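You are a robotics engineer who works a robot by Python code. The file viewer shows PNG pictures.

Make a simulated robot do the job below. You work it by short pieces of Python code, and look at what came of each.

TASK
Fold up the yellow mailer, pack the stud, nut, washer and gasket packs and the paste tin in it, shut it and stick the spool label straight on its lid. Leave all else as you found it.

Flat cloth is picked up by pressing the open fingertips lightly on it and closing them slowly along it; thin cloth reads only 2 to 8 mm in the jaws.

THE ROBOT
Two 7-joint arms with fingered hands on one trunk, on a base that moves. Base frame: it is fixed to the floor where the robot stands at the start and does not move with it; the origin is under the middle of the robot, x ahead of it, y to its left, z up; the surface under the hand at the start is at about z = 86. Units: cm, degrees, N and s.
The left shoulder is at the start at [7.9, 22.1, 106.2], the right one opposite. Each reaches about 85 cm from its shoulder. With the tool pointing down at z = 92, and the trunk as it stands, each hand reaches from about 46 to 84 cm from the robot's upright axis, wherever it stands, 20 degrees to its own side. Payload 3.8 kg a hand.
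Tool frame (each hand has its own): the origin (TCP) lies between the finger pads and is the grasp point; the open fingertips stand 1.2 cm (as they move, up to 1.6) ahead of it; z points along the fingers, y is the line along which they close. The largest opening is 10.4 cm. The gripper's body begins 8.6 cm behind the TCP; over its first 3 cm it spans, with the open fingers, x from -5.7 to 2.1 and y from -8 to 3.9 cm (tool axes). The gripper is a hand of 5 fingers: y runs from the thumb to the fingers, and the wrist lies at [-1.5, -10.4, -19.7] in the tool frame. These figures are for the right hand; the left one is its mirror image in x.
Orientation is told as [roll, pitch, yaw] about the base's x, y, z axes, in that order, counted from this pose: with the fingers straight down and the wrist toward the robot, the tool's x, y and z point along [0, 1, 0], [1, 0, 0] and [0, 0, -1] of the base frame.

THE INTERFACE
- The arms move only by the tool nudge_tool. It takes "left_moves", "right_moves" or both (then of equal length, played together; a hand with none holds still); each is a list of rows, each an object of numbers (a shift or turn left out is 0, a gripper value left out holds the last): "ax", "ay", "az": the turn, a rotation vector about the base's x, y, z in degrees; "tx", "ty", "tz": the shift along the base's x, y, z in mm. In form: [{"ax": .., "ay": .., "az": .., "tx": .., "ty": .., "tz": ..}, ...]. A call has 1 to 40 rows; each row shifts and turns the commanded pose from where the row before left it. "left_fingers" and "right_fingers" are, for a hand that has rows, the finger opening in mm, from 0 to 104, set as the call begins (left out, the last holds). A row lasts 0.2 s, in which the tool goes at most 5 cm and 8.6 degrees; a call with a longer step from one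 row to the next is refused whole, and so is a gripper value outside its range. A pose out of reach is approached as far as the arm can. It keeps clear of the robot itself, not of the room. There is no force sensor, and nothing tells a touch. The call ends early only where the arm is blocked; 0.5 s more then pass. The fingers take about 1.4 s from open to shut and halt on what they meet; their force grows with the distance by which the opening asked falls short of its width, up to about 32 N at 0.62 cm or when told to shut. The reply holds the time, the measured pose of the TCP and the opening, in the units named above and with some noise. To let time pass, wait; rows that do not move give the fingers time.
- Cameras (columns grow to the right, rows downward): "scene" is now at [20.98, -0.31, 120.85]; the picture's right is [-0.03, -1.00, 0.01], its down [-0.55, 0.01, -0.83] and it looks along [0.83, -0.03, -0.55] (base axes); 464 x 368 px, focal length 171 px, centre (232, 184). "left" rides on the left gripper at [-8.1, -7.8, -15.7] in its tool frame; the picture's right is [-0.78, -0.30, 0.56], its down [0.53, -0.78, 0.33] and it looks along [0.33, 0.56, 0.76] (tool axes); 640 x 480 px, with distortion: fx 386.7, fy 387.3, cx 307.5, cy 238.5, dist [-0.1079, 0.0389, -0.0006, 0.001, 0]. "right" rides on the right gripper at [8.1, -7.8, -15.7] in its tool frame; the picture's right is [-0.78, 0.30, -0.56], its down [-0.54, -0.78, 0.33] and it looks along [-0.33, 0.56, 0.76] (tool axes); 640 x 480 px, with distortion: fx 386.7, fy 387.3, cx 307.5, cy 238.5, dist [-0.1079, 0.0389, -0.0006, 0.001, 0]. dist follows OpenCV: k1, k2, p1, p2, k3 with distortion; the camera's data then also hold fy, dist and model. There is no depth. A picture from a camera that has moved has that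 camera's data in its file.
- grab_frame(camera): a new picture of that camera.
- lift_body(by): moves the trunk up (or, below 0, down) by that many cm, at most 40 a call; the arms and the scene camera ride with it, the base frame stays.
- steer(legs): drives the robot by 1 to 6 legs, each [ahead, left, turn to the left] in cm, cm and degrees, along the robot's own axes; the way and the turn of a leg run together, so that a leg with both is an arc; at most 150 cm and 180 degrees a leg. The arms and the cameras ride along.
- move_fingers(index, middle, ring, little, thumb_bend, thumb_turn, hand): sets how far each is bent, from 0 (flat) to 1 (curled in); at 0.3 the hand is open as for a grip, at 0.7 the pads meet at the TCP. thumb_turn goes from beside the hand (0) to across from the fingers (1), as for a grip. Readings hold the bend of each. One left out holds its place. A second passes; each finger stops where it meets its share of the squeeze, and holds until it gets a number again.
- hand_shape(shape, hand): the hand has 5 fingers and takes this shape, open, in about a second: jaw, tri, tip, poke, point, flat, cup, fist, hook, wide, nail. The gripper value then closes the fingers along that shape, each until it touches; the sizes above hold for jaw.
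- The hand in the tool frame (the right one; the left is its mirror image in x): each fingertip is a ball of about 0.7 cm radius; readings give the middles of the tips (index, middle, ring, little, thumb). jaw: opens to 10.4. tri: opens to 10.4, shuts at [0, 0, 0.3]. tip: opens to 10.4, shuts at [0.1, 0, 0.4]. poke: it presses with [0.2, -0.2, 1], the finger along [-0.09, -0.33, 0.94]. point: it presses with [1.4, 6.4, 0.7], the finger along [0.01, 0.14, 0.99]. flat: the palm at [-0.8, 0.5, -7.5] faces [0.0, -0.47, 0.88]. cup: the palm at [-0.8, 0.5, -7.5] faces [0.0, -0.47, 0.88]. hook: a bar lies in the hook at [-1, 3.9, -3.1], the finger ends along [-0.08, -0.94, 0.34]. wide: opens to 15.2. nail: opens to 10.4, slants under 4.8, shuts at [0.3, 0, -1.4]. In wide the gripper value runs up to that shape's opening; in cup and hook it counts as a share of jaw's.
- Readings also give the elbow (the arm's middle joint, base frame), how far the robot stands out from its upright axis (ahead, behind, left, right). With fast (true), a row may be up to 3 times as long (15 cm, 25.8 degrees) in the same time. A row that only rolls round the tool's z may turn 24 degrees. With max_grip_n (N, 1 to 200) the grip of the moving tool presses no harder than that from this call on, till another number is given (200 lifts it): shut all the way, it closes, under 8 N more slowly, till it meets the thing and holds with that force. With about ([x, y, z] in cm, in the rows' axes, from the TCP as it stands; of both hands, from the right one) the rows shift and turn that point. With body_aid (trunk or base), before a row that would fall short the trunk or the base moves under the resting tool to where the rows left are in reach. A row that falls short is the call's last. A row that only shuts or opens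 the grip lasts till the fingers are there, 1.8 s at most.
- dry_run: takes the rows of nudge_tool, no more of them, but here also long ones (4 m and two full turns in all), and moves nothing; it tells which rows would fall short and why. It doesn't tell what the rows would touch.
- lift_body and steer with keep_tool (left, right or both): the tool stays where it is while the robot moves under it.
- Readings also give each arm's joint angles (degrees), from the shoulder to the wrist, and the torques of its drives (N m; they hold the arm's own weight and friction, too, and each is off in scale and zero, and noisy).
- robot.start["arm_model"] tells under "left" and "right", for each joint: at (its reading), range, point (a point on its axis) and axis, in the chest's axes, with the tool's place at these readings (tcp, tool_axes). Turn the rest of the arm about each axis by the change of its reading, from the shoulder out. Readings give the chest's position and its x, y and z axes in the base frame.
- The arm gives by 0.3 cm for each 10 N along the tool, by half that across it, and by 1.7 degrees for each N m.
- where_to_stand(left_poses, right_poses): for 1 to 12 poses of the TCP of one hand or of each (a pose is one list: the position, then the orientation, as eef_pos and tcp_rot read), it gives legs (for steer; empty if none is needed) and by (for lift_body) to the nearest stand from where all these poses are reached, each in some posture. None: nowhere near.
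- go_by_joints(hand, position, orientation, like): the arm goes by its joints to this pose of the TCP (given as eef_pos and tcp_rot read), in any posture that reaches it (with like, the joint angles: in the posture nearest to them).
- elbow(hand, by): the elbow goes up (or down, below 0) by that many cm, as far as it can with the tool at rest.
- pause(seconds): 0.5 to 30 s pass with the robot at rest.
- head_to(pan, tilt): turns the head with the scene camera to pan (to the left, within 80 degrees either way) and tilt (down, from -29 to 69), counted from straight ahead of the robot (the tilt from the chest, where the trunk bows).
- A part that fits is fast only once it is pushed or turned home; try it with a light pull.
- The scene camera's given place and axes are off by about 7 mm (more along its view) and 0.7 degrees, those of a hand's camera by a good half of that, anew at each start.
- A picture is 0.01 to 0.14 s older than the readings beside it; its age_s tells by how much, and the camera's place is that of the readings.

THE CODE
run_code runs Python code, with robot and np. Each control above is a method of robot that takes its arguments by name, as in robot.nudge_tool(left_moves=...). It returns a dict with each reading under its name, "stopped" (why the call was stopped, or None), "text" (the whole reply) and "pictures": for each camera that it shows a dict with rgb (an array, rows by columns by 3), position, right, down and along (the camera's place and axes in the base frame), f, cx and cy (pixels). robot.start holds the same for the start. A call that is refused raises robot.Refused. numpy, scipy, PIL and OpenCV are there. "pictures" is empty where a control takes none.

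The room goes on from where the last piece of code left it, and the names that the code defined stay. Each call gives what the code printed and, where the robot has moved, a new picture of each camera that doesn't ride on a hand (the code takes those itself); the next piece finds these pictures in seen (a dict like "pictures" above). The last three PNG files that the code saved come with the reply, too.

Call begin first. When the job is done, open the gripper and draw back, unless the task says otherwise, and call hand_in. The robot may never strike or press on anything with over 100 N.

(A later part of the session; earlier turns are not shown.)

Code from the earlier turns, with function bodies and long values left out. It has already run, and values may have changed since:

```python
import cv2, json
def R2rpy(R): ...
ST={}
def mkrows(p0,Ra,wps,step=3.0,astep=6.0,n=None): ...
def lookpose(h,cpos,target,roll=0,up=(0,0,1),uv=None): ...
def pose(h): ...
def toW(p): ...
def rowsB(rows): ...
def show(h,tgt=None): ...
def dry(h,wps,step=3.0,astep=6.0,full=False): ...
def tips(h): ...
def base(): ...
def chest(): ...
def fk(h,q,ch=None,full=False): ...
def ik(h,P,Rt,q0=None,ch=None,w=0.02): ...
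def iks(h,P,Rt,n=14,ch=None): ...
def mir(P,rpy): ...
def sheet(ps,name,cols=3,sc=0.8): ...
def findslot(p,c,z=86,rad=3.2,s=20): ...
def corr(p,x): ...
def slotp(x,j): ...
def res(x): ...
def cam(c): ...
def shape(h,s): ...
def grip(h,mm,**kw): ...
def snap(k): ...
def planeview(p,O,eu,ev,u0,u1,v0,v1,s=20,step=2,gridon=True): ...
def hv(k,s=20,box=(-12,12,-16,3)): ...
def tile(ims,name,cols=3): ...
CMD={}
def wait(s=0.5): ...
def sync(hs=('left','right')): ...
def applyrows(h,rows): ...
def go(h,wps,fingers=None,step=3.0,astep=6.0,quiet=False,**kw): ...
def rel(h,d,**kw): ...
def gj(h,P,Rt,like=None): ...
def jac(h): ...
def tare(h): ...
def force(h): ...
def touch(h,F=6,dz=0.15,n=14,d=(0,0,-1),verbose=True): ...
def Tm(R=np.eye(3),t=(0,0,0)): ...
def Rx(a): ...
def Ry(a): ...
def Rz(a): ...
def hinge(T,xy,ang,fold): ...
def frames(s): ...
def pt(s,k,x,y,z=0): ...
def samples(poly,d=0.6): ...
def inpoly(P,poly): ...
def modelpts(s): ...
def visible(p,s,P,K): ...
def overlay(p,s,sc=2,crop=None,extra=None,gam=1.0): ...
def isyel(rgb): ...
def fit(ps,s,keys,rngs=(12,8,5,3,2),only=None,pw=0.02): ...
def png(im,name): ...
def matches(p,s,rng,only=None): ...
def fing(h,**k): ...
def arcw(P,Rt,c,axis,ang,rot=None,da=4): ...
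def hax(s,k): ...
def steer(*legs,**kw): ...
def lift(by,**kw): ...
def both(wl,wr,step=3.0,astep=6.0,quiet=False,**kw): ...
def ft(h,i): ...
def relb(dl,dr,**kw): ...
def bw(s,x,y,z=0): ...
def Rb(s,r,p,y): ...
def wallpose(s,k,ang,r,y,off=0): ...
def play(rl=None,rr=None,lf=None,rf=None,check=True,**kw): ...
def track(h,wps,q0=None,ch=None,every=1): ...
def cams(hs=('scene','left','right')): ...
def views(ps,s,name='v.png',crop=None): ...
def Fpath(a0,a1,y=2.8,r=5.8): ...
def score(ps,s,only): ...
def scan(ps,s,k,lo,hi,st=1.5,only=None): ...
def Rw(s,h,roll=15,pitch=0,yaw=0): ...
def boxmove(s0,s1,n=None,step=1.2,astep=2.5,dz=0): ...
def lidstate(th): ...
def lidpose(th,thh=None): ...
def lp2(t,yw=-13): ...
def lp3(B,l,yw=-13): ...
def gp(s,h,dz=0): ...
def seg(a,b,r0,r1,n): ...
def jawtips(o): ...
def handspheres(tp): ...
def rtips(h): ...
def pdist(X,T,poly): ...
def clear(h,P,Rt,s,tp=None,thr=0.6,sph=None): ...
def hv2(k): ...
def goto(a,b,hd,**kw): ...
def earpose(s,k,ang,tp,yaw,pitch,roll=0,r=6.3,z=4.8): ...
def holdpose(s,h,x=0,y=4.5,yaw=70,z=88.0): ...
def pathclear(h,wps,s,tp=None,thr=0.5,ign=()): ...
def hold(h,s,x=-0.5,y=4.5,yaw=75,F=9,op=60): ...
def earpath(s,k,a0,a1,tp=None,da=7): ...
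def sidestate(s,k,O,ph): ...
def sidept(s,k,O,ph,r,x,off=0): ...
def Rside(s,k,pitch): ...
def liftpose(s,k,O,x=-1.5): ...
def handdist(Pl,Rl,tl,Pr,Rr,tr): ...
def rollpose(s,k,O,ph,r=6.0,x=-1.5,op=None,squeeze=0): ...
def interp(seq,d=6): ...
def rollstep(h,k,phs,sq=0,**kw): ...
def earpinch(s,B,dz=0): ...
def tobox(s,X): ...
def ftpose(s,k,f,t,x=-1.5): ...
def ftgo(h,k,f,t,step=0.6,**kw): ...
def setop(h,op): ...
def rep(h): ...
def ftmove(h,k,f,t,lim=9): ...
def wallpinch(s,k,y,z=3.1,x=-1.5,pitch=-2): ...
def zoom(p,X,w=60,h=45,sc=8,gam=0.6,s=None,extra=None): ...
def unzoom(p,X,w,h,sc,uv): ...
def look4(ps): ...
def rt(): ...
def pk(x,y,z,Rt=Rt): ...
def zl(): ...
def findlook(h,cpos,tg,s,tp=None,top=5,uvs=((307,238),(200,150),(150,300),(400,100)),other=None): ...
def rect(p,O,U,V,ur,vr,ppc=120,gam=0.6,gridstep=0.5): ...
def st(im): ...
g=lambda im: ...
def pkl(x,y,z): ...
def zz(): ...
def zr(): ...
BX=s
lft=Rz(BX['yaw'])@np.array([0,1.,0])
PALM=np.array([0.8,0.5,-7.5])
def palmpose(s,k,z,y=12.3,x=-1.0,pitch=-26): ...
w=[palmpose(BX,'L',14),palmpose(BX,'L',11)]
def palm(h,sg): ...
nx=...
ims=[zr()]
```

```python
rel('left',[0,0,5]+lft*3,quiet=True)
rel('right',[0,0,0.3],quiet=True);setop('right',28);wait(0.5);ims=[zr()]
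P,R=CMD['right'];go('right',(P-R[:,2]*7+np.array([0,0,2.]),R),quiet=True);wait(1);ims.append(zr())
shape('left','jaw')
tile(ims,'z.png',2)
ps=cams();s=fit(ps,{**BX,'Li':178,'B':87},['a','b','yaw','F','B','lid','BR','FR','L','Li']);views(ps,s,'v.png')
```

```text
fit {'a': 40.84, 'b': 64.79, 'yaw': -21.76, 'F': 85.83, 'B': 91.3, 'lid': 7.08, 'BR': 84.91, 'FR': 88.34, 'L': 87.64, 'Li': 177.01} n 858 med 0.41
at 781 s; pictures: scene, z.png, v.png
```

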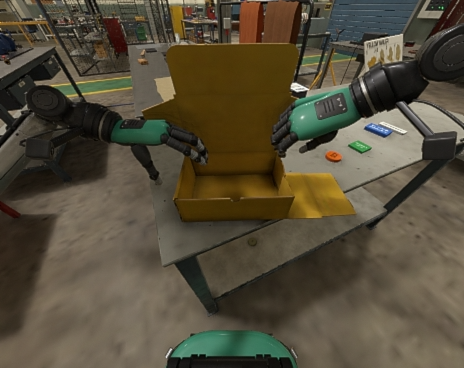

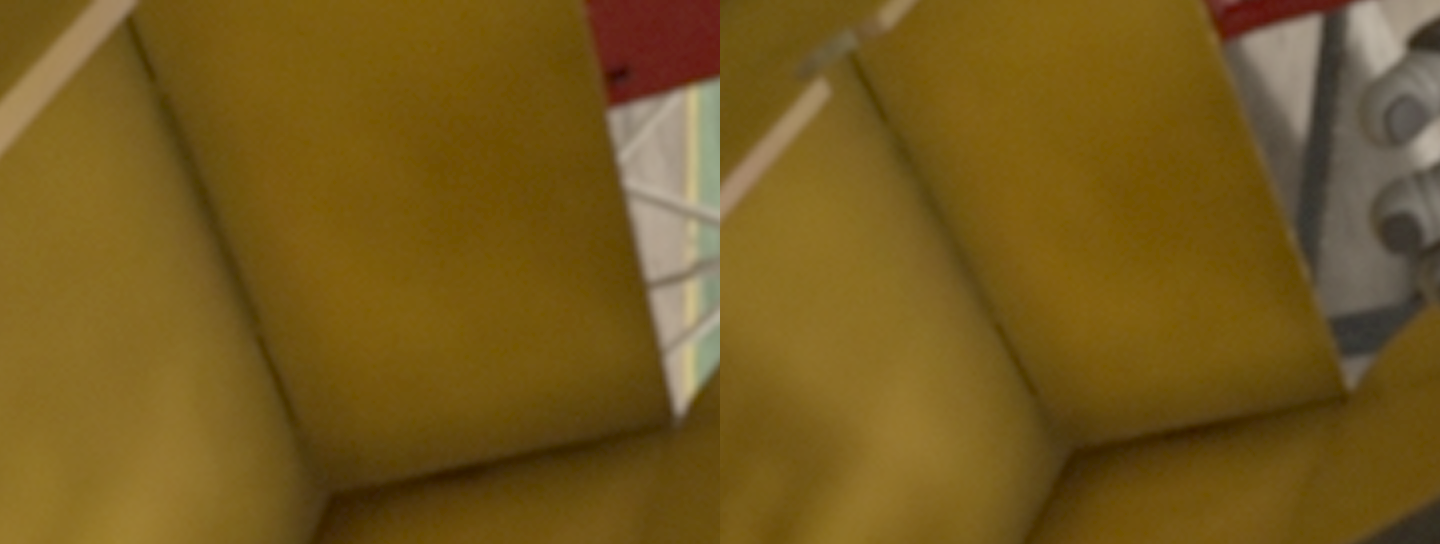

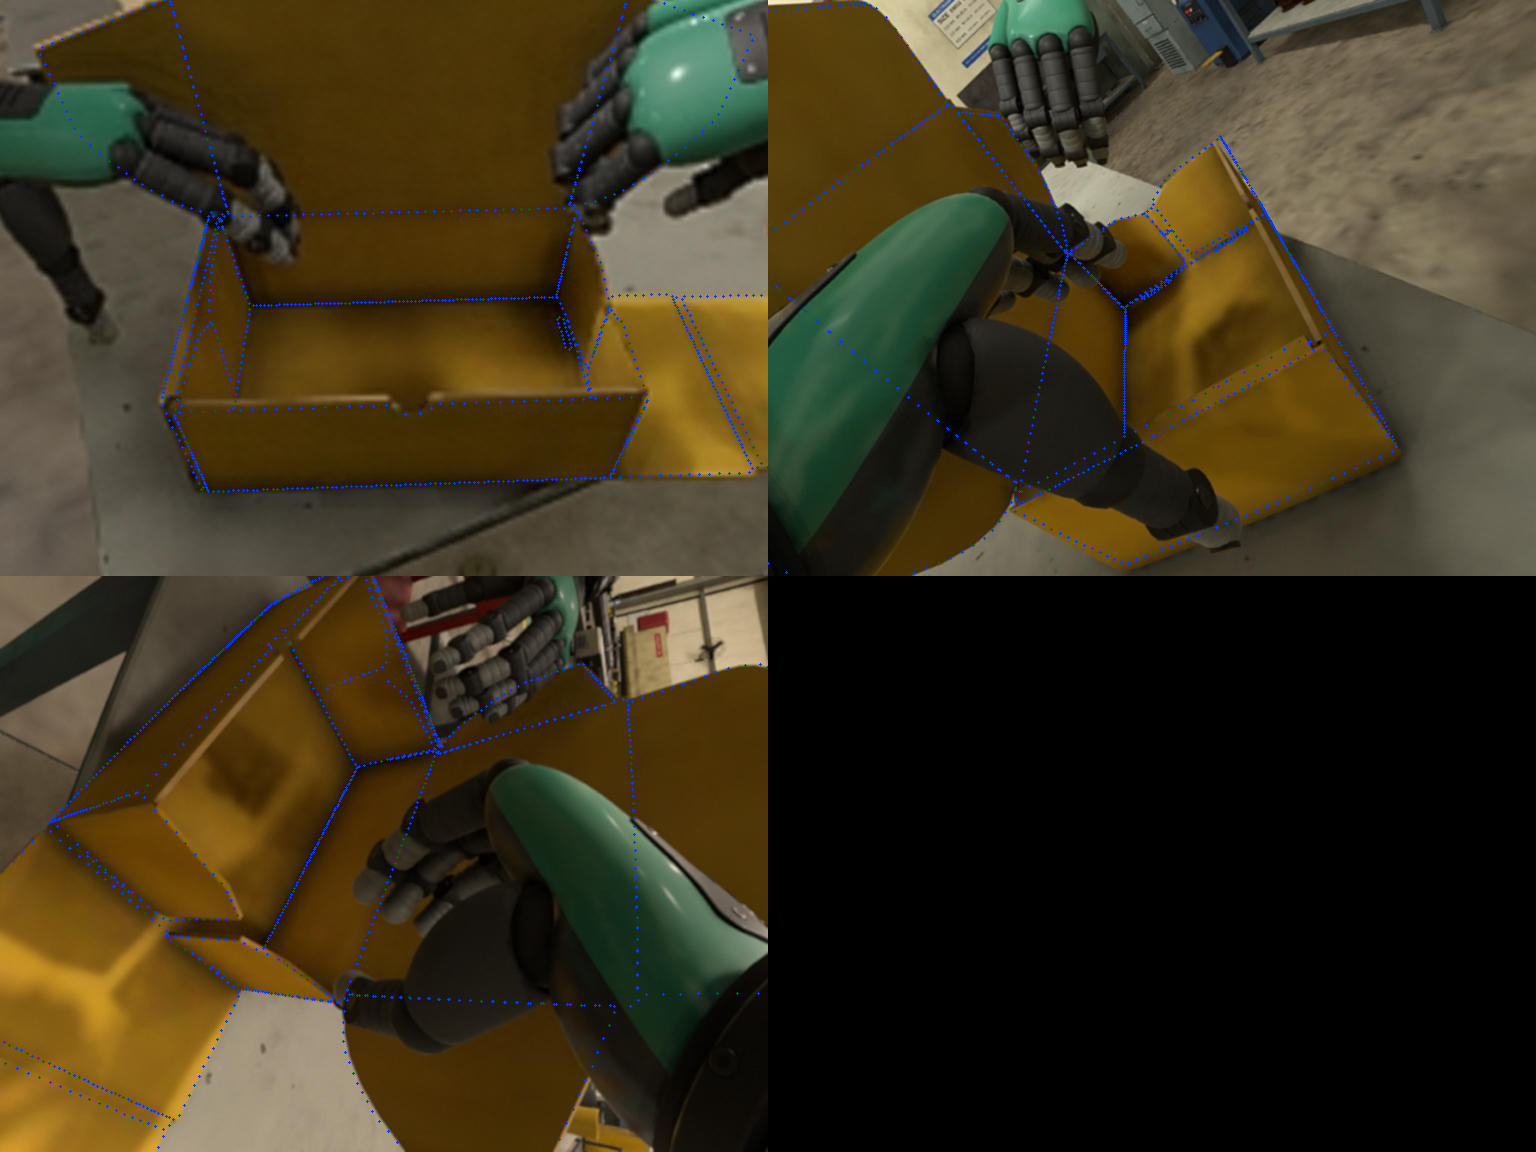

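```python
s=fit(ps,{**s,'F':90,'L':90,'Li':180},['a','b','yaw','F','B','lid','BR','FR'],rngs=(5,3,2));BX=s;BX.update(R=0,Ri=0)
lft=Rz(BX['yaw'])@np.array([0,1.,0]);fwd=Rz(BX['yaw'])@np.array([1.,0,0]);out=-lft
print(base())
for x in(-1.5,-3.5,-5,-6):
    P,R=liftpose(BX,'R',0,x);q,e=ik('right',P,R,np.array(ST['right_joint angles']),None)
    print(x,P.round(1),q.round().astype(int),round(e,2),clear('right',P,R,BX,jawtips(50),0.8),'||',clear('right',P,R,BX,jawtips(14),0.5))
for y in(4.5,0,-3):
    P,R=holdpose(BX,'left',-0.5,y,75);q,e=ik('left',P,R,np.array(ST['left_joint angles']),None);print(y,tobox(BX,P).round(1),q.round().astype(int),round(e,2),clear('left',P,R,BX,jawtips(60),0.8))
```

```text
fit {'a': 40.86, 'b': 64.82, 'yaw': -21.82, 'F': 89.96, 'B': 91.1, 'lid': 8.31, 'BR': 84.74, 'FR': 89.92} n 861 med 0.47
(array([-2.6, 85.3]), -24.1)
-1.5 [29.  39.3 86.1] [  39   43  -11   58  135 -106  -93] 0.0 table:tip4 0.1,th 0.5 || Ri:tip0 0.1,tip1 0.1,tip2 0.4 | table:tip4 -0.2,th 0.2,tip1 0.4,tip0 0.4
-3.5 [27.2 40.1 86.1] [  32   44   -8   64  136 -105  -92] 0.0  || Ri:tip0 0.1,tip1 0.1,tip2 0.4
-5 [25.8 40.6 86.1] [  28   45   -5   69  137 -104  -91] 0.0  || Ri:tip0 0.1,tip1 0.1,tip2 0.4
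-6 [24.9 41.  86.1] [  25   46   -3   71  138 -104  -91] 0.0  || Ri:tip0 0.1,tip1 0.1,tip2 0.4
4.5 [-0.5  4.5  1.9] [ 76  44 -67 110  84 -65 -13] 0.0 floor:tip0 0.7,tip1 0.7,tip4 0.8
0 [-0.5  0.   1.9] [ 79  37 -69 106  80 -65  -9] 0.0 floor:tip0 0.7,tip1 0.7,tip4 0.8
-3 [-0.5 -3.   1.9] [ 80  32 -71 104  78 -64  -6] 0.0 floor:tip0 0.7,tip1 0.7,tip4 0.8
at 781 s; pictures: none, as the robot has not moved
```

```python
both((bw(BX,-4,12,20),Rb(BX,0,-10,-80)),(bw(BX,-6,-16,18),Rb(BX,0,-15,85)),quiet=True)
steer([1.5,-9,0]);print(base());sync(('left','right'))
ps=cams();s=fit(ps,BX,['a','b','yaw']);BX=s
Ph,Rh=holdpose(BX,'left',-0.5,1.5,75)
print(pathclear('left',[(Ph+[0,0,15],Rh),(Ph,Rh)],BX,jawtips(60),0.3,('floor','table')))
hold('left',BX,-0.5,1.5,75)
P,R=liftpose(BX,'R',0,-4.2)
w=[(P+out*8+[0,0,12],Rside(BX,'R',-45)),(P+out*7.5,R)]
print(dry('right',w),pathclear('right',w,BX,jawtips(50),0.5));go('right',w,fingers=50)
ps=cams();s=fit(ps,BX,['a','b','yaw','R','Ri']);views(ps,s,'v.png')
```

```text
base (array([-5.2, 76.7]), -24.1)
(array([-5.2, 76.7]), -24.1)
fit {'a': 40.93, 'b': 64.93, 'yaw': -21.92} n 984 med 0.48
  row 1 [ 40.5  67.3 104. ] ['T:palm 0.2,f3 0.3']
False
  row 1 [ 40.5  67.3 104. ] ['T:palm 0.2,f3 0.3']
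Traceback (most recent call last):
  File "code133", line 6, in <module>
    hold('left',BX,-0.5,1.5,75)
    ~~~~^^^^^^^^^^^^^^^^^^^^^^^
  File "code63", line 17, in hold
    assert pathclear(h,w,s,jawtips(op),0.3,('floor','table'))
           ~~~~~~~~~^^^^^^^^^^^^^^^^^^^^^^^^^^^^^^^^^^^^^^^^^
AssertionError
at 787 s; pictures: scene
```

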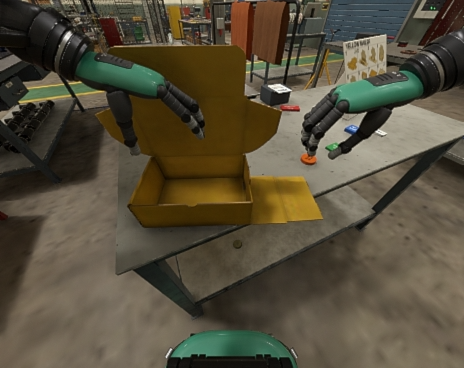

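```python
hold('left',BX,-2.2,2.5,75)
P,R=liftpose(BX,'R',0,-4.2)
w=[(P+out*8+[0,0,12],Rside(BX,'R',-45)),(P+out*7.5,R)]
print(dry('right',w),pathclear('right',w,BX,jawtips(50),0.5));go('right',w,fingers=50)
ps=cams();s=fit(ps,BX,['a','b','yaw','R','Ri']);views(ps,s,'v.png')
```

```text
hold left [39.83 68.07 86.75] [87.11 87.12 87.63 88.85 87.1 ] [-0.2 -0.2 10. ]
every row is in reach True
right [23.71 33.34 85.97] [  0.3 -56.1  67.5] err [-0.06 -0.18 -0.15] open 4.88 q [  33   61  -32   73  158  -93 -103]
fit {'a': 40.87, 'b': 64.85, 'yaw': -21.85, 'R': -2.59, 'Ri': 6.68} n 1048 med 0.47
at 797 s; pictures: scene, v.png
```

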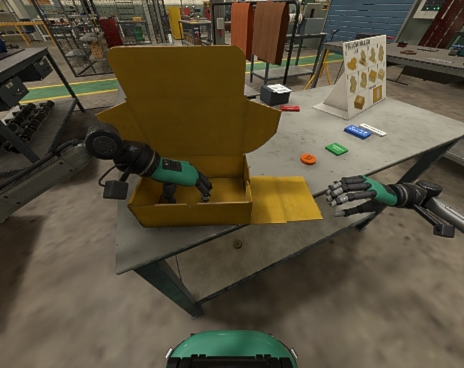

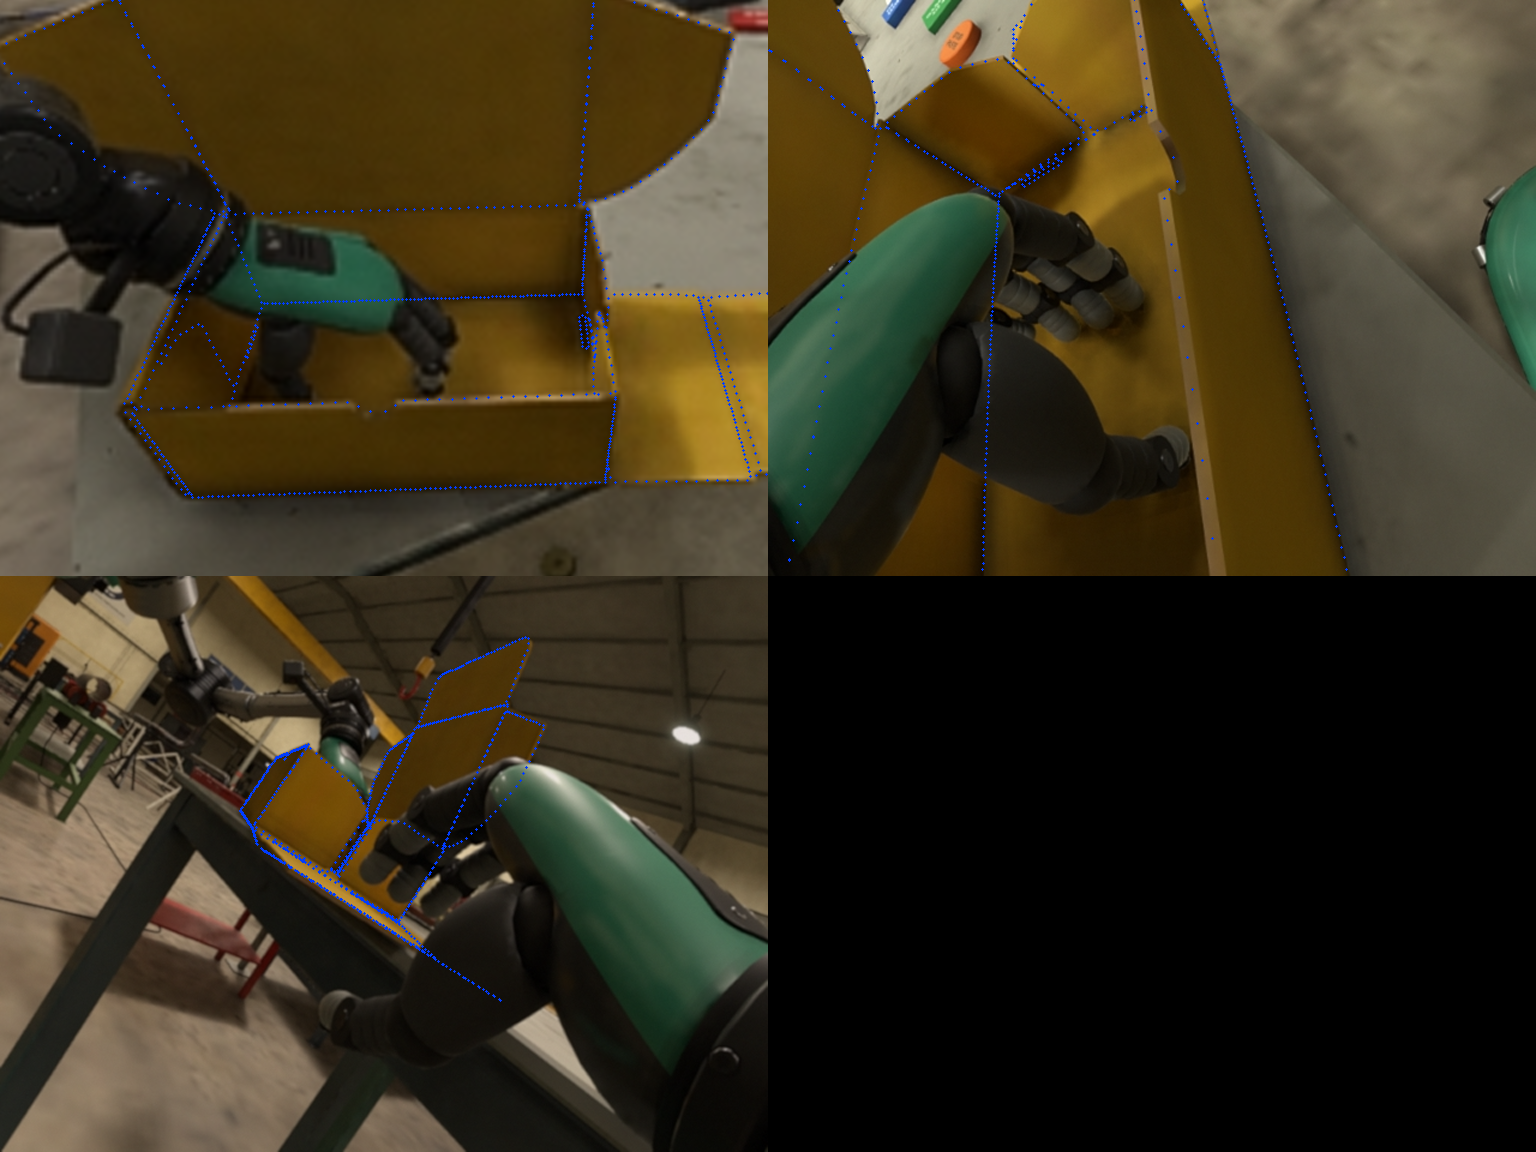

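```python
BX=s;BX.update(R=0,Ri=0);XR=-4.2
w=[liftpose(BX,'R',O,XR) for O in [0]+list(range(4,93,4))]
print(dry('right',w));track('right',w,every=6)
tare('right');go('right',w[0]);rep('right')
grip('right',14);wait(0.5);rep('right')
for O in range(4,93,8):
    go('right',[liftpose(BX,'R',o,XR) for o in (max(O-4,0.5),O)],quiet=True);print(O,end=' ')
    if rep('right')>9: break
ps=cams();s=fit(ps,{**BX,'R':O,'Ri':22,'BR':90},['a','b','yaw','R','Ri']);views(ps,s,'v.png')
```

```text
every row is in reach
[26.5 40.4 86.1] [  0. -56.  68.] [ 21  38  -3  85 131 -93 -86] e 0.00 elb [-9. 35. 88.]
[27.3 42.4 93.7] [  0. -33.  68.] [ 31  53 -10 104 123 -83 -65] e 0.00 elb [-9. 29. 95.]
[29.2 46.9 98.7] [  0. -14.  68.] [ 66  60 -40 111 117 -78 -46] e 0.00 elb [ -5.  26. 103.]
[ 31.3  52.4 101. ] [ 0.  0. 68.] [ 95  50 -66 110 112 -78 -31] e 0.00 elb [  2.  27. 110.]
[ 33.3  57.2 100.9] [ 0. 12. 68.] [107  36 -78 105 108 -81 -21] e 0.00 elb [  8.  30. 114.]
right [26.54 40.38 86.02] [  0.5 -56.1  67.6] err [ 0.01  0.   -0.1 ] open 4.88 q [ 26  54 -23  85 149 -84 -97]
4.88 f [-25.9   2.3] t [-29.6  -3. ] F [-0.5 -3.7  0.4] err [ 0.01  0.   -0.1 ]
1.23 f [-27.1   0.9] t [-28.6  -1.2] F [-0.9 -3.8  2.5] err [ 0.02 -0.1   0.08]
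4 1.39 f [-26.9   2.2] t [-28.9  -0. ] F [-1.3 -5.1  0.8] err [-0.08 -0.1   0.04]
12 1.61 f [-26.3   4.6] t [-28.4   2.6] F [-1.3 -2.8  0.2] err [-0.21 -0.01 -0.08]
20 1.22 f [-25.4   6.9] t [-27.8   5.2] F [-2.2 -3.8  0.3] err [-0.3  -0.14 -0.01]
28 1.48 f [-23.8   9. ] t [-26.4   7.7] F [-3.2 -5.1  0.8] err [-0.39  0.03 -0.01]
36 1.49 f [-22.1  10.8] t [-24.8   9.8] F [-5.3 -8.1  2.1] err [-0.29 -0.02  0.05]
fit {'a': 40.88, 'b': 64.85, 'yaw': -21.97, 'R': 34.55, 'Ri': 19.58} n 658 med 0.39
at 805 s; pictures: scene, v.png
```

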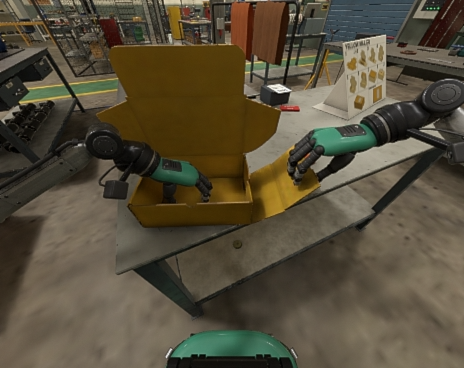

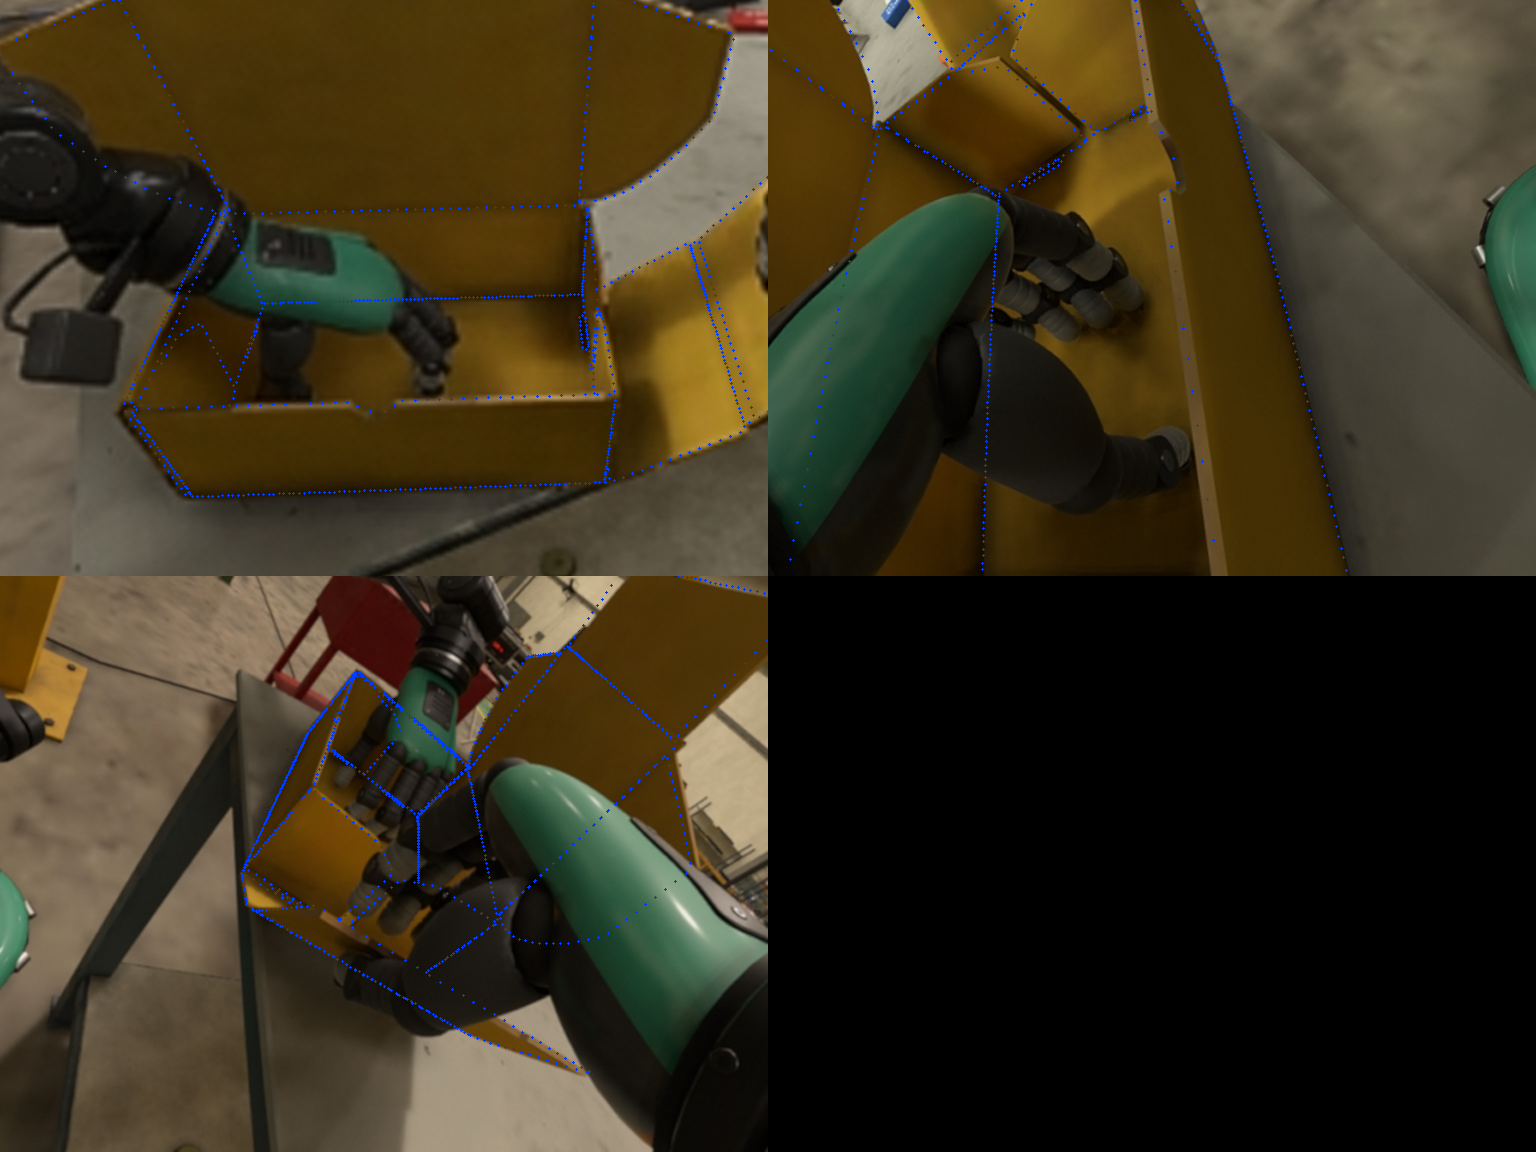

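```python
for O in range(42,97,6):
    tare('right');go('right',[liftpose(BX,'R',o,XR) for o in (O-3,O)],quiet=True);print(O,end=' ')
    if rep('right')>6: break
ps=cams();s=fit(ps,{**BX,'R':O-3,'Ri':25,'BR':90},['a','b','yaw','R','Ri']);views(ps,s,'v.png')
```

```text
42 1.35 f [-20.9  11.6] t [-23.7  10.8] F [-0.2 -0.  -0.1] err [-0.37 -0.02 -0.12]
48 1.5 f [-19.6  12.4] t [-22.4  11.9] F [ 0.1 -0.3 -0.5] err [-0.24 -0.04 -0.11]
54 1.58 f [-18.2  13.1] t [-21.1  12.6] F [-1.  -1.   0.8] err [-0.17  0.02 -0.18]
60 1.39 f [-16.9  13.6] t [-20.   13.4] F [-0.9 -0.2 -0.8] err [-0.12 -0.17 -0.18]
66 1.57 f [-15.5  14. ] t [-18.9  13.9] F [-0.4 -4.8 -2.2] err [-0.24 -0.12 -0.15]
72 1.51 f [-14.3  14.3] t [-17.4  14.3] F [-0.5 -5.2 -0.5] err [-0.44 -0.44 -0.11]
78 1.54 f [-12.8  14.3] t [-15.8  14.6] F [-1.8 -2.3 -0.6] err [-0.36 -0.48 -0.2 ]
84 1.54 f [-11.3  14.1] t [-13.9  14.6] F [-0.5  1.6 -1.5] err [-0.39 -0.5  -0.36]
90 1.55 f [-9.7 13.8] t [-12.2  14.4] F [ 0.3  2.3 -2.3] err [-0.32 -0.47 -0.37]
96 1.41 f [-8.  13.7] t [-10.6  14.4] F [0.3 3.2 2.6] err [-0.22 -0.33 -0.14]
fit {'a': 41.9, 'b': 65.7, 'yaw': -24.85, 'R': 93.79, 'Ri': 11.01} n 298 med 0.48
at 814 s; pictures: scene, v.png
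```

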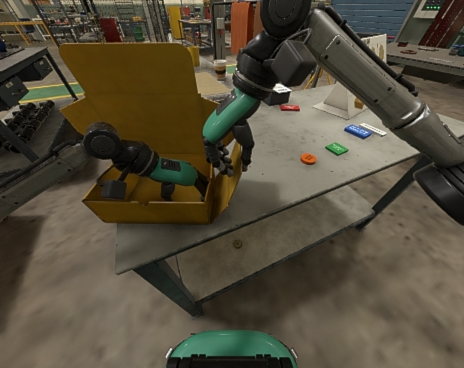

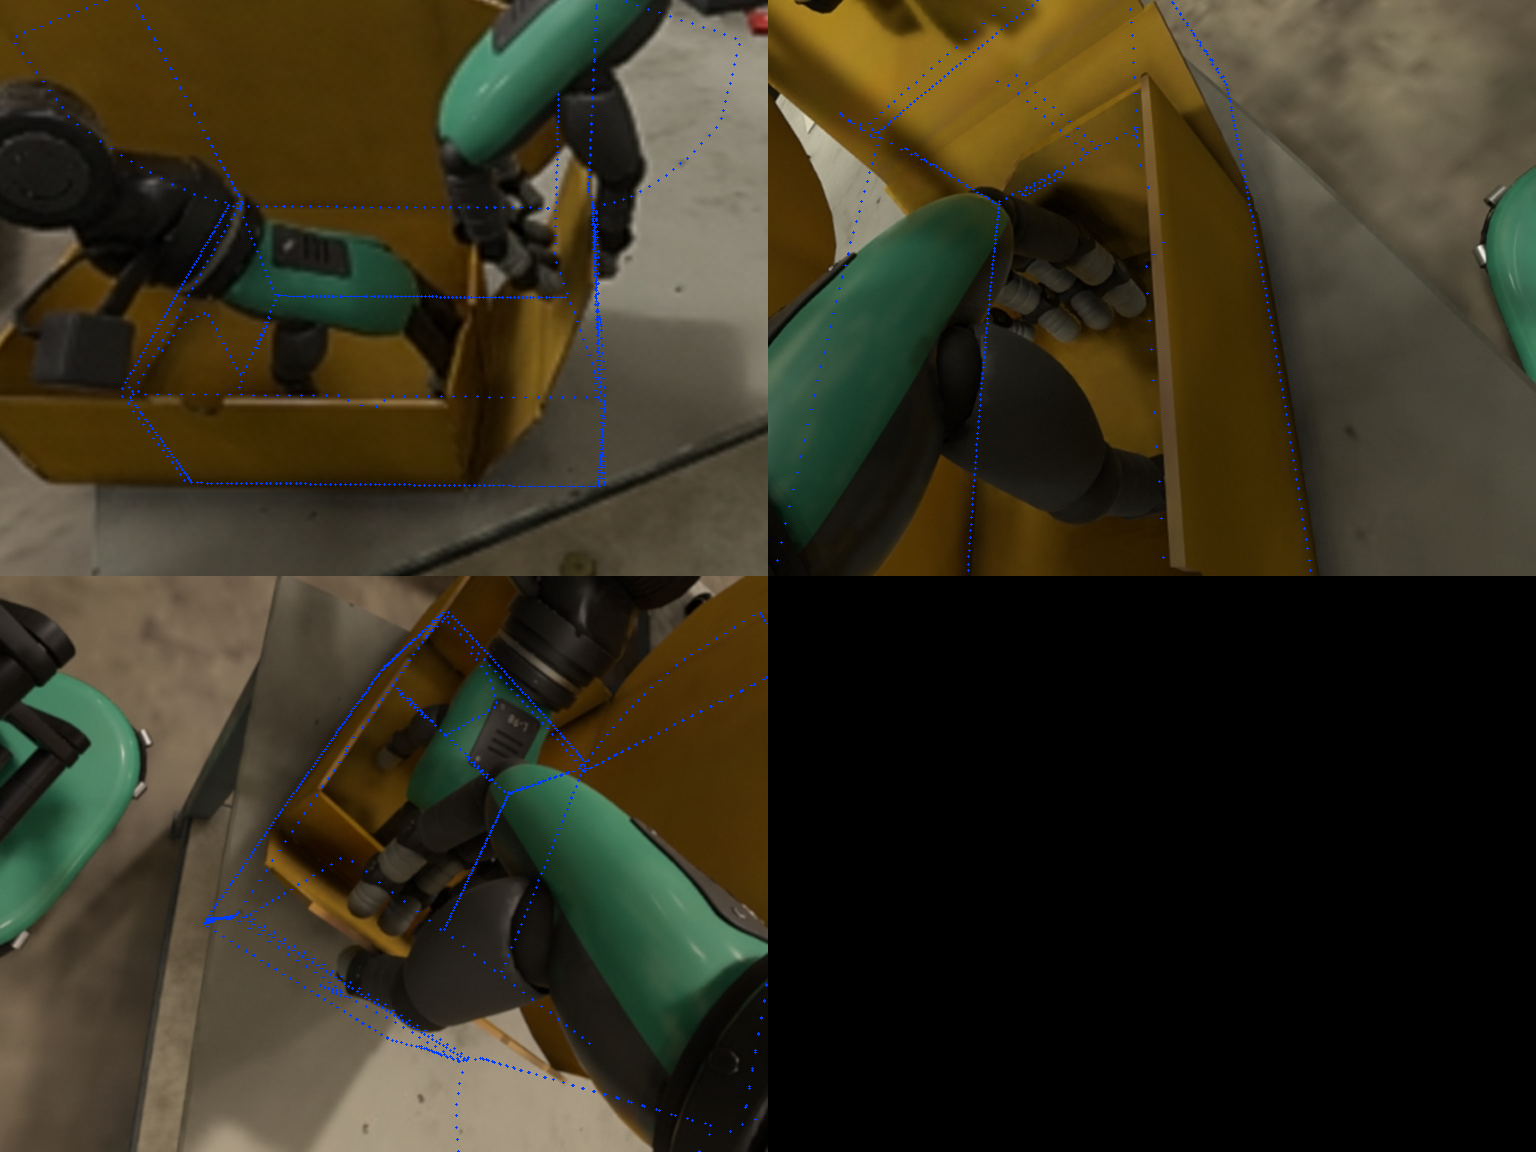

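```python
s={**BX,'R':60,'Ri':25,'yaw':-24.5,'BR':88};d=lft*8.3+fwd*0.3;s['a']+=d[0];s['b']+=d[1]
s=fit(ps,s,['a','b','yaw'],only=['floor','F','B','lid','T','DL','L']);s=fit(ps,s,['a','b','yaw','R','Ri','FR','BR','F','B','lid']);views(ps,s,'v.png')
print(tobox(s,tips('left')).round(1),tobox(s,tips('right')).round(1))
tile([zoom(ps[0],bw(s,-2,-13,5),w=30,h=22,sc=12)[:528],zoom(ps[2],bw(s,-4,-13,3),w=120,h=88,sc=3)],'z.png',2)
```

```text
fit {'a': 44.87, 'b': 72.06, 'yaw': -24.82} n 262 med 0.33
fit {'a': 44.95, 'b': 72.21, 'yaw': -24.72, 'R': 65.17, 'Ri': 11.09, 'FR': 101.09, 'BR': 78.3, 'F': 88.8, 'B': 97.06, 'lid': -5.1} n 529 med 0.43
[[-2.6 -9.1  1. ]
 [-0.9 -9.   0.9]
 [ 0.8 -8.6  1.4]
 [ 2.3 -8.3  2.6]
 [-4.1 -2.   1. ]] [[ -5.1 -16.6  13.7]
 [ -3.5 -16.6  13.7]
 [ -1.7 -16.4  14.1]
 [ -0.3 -15.7  15.2]
 [ -4.3 -19.2  14.4]]
at 814 s; pictures: v.png, z.png
```

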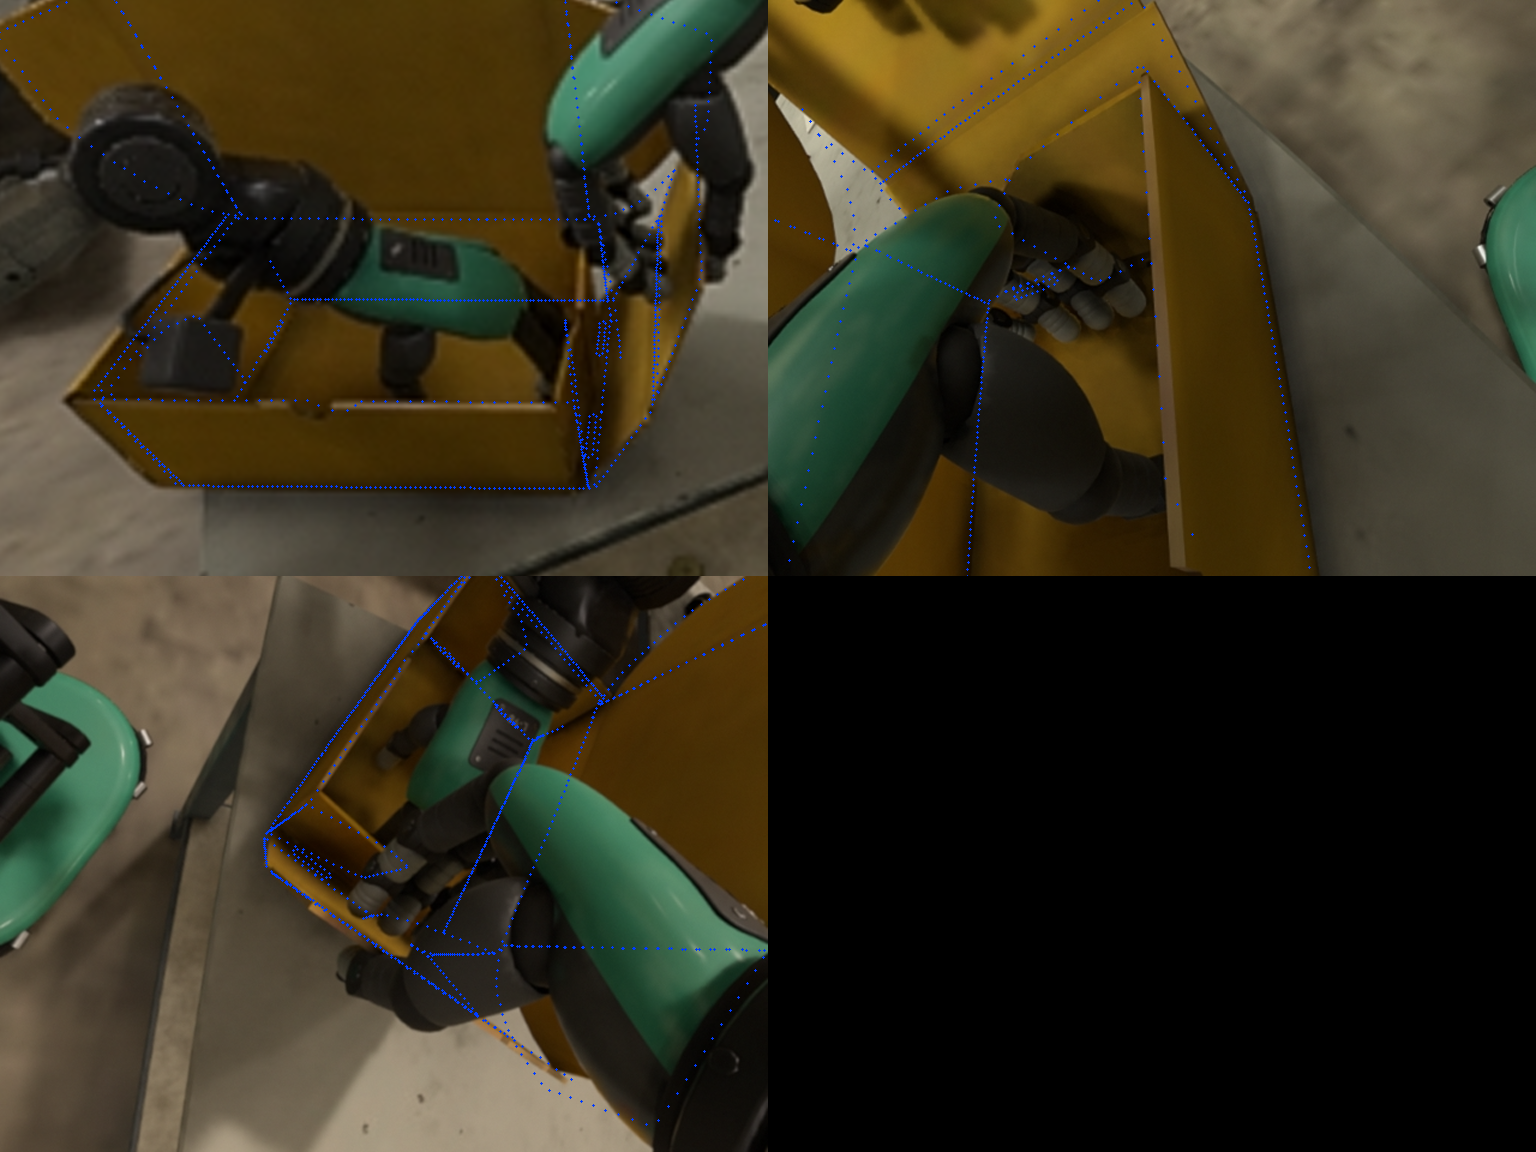

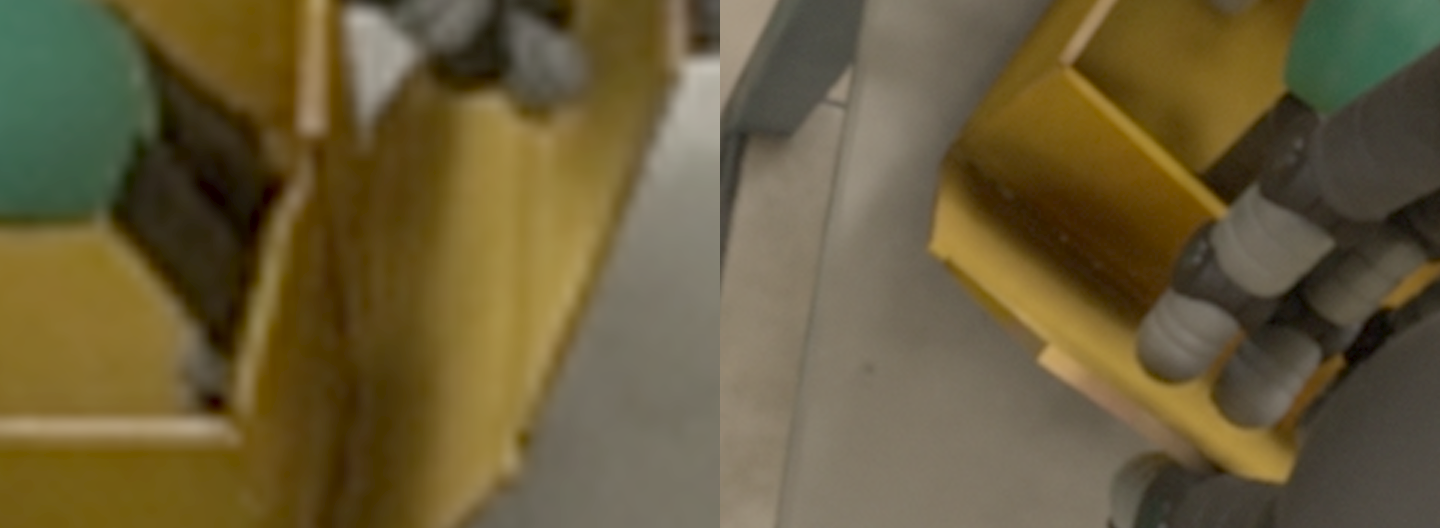

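```python
print(force('left').round(1),CMD['left'][0],pose('left')[0],tips('left')[:,2].round(2),ST['left_bend'])
s={**BX,'R':55,'Ri':25,'yaw':-24.8,'BR':88,'a':44.87,'b':72.06};d=lft*1.4;s['a']+=d[0];s['b']+=d[1]
s=fit(ps,s,['a','b','yaw'],only=['floor','F','B','lid','T','DL','L']);s=fit(ps,s,['a','b','yaw','R','Ri','FR','BR']);views(ps,s,'v.png')
print(tobox(s,tips('left')).round(1),tobox(s,tips('right')).round(1),clear('left',*pose('left'),s,None,0.5))
```

```text
[1.3 3.  9. ] [39.82538871 68.07423657 86.75      ] [39.77321716 68.15206011 87.42      ] [87.08 87.07 87.53 88.75 87.11] [0.51, 0.48, 0.47, 0.47, 0.45, 1.0]
fit {'a': 45.53, 'b': 73.47, 'yaw': -25.22} n 296 med 0.43
fit {'a': 45.52, 'b': 73.47, 'yaw': -25.37, 'R': 56.76, 'Ri': 19.23, 'FR': 84.43, 'BR': 94.51} n 603 med 0.48
[[ -2.4 -10.5   1. ]
 [ -0.8 -10.3   0.9]
 [  0.9 -10.    1.4]
 [  2.4  -9.7   2.6]
 [ -4.1  -3.4   1. ]] [[ -4.9 -18.   13.7]
 [ -3.2 -18.   13.7]
 [ -1.5 -17.8  14.1]
 [ -0.1 -17.1  15.2]
 [ -4.1 -20.6  14.4]] floor:tip1 0.1,tip0 0.1,tip4 0.1 | FR:f1 0.1,f0 0.2 | BR:f1 -0.4,f2 -0.3 | table:tip1 0.3,tip0 0.4,tip4 0.4
at 814 s; pictures: v.png
```

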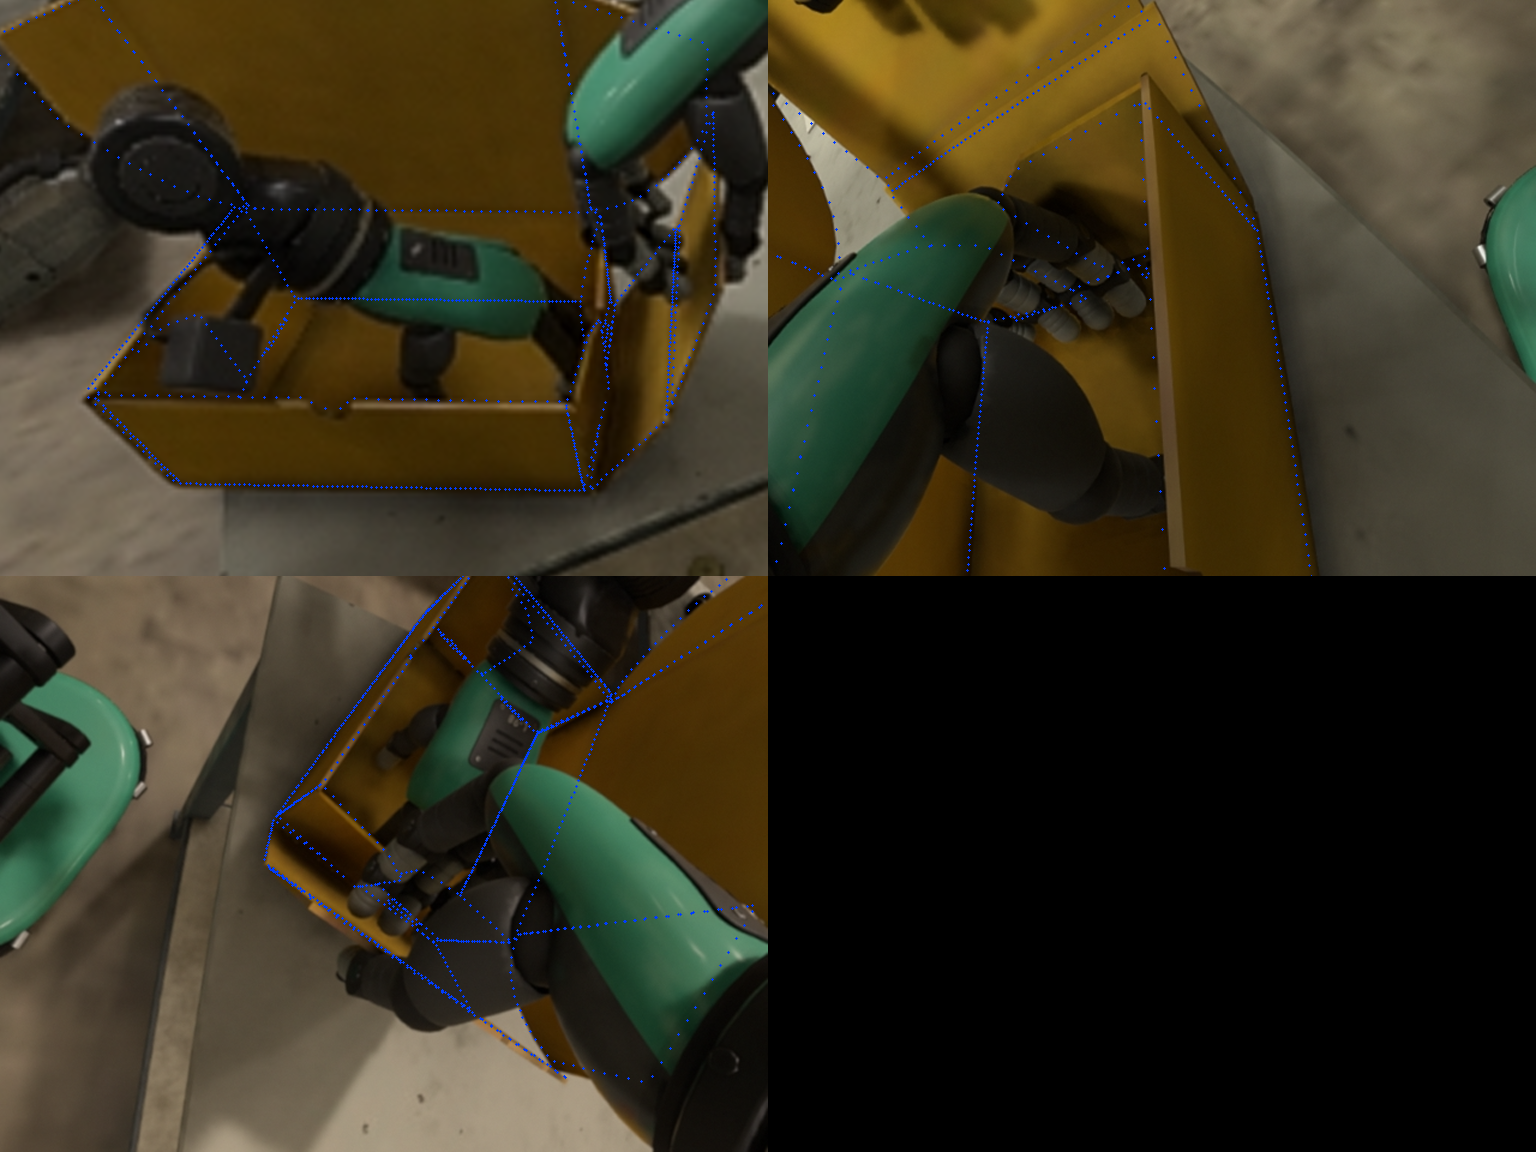

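```python
BX=s;lft=Rz(BX['yaw'])@np.array([0,1.,0]);fwd=Rz(BX['yaw'])@np.array([1.,0,0]);out=-lft
print(tobox(BX,pose('right')[0]).round(1),R2rpy(pose('right')[1]).round(),[(tobox(BX,liftpose(BX,'R',O,XR)[0]).round(1),R2rpy(liftpose(BX,'R',O,XR)[1]).round()) for O in(58,50,40)])
for O in (56,48,40,32):
    tare('right');go('right',liftpose(BX,'R',O,XR),quiet=True,astep=5);print(O,end=' ');rep('right')
print(force('left').round(1))
rel('left',[0,0,1.3],quiet=True);rel('left',lft*4+[0,0,1],quiet=True)
go('left',(bw(BX,-3.5,1,14),Rb(BX,0,-5,-80)))
ps=cams();s=fit(ps,{**BX,'R':35,'Ri':10,'BR':88,'FR':88},['a','b','yaw'],only=['floor','F','B','lid','T','DL','L']);s=fit(ps,s,['a','b','yaw','R','Ri','FR','BR','F','B','lid','Li']);views(ps,s,'v.png')
```

```text
[ -4.2 -19.3  14.4] [-0. 14. 68.] [(array([ -4.2, -18.7,  13.8]), array([-0., -8., 65.])), (array([ -4.2, -20.5,  12.9]), array([  0., -13.,  65.])), (array([ -4.2, -22.7,  11.3]), array([  0., -19.,  65.]))]
56 1.5 f [-17.9  13.5] t [-20.5  13.3] F [1.  4.5 4. ] err [-0.23 -0.06  0.11]
48 1.36 f [-19.4  12.5] t [-22.2  12. ] F [-0.4 -0.1  0.8] err [-0.09  0.21  0.03]
40 1.66 f [-21.   11.4] t [-23.9  10.6] F [ 1.2  2.  -0.9] err [-0.04  0.14  0.04]
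32 1.36 f [-22.8  10. ] t [-25.6   8.9] F [ 0.7 -0.4  1.6] err [-0.02  0.01  0.09]
[0.9 0.6 8.3]
left [ 42.63  75.93 100.19] [   0.2   -4.9 -105.5] err [-0.15  0.05  0.07] open 5.91 q [ 63  63 -31 114 110 -85 -36]
fit {'a': 45.29, 'b': 73.14, 'yaw': -25.01} n 379 med 0.25
fit {'a': 45.34, 'b': 73.24, 'yaw': -24.95, 'R': 38.52, 'Ri': 2.47, 'FR': 86.05, 'BR': 88.12, 'F': 87.89, 'B': 92.42, 'lid': 3.14, 'Li': 169.53} n 808 med 0.46
at 821 s; pictures: scene, v.png
```

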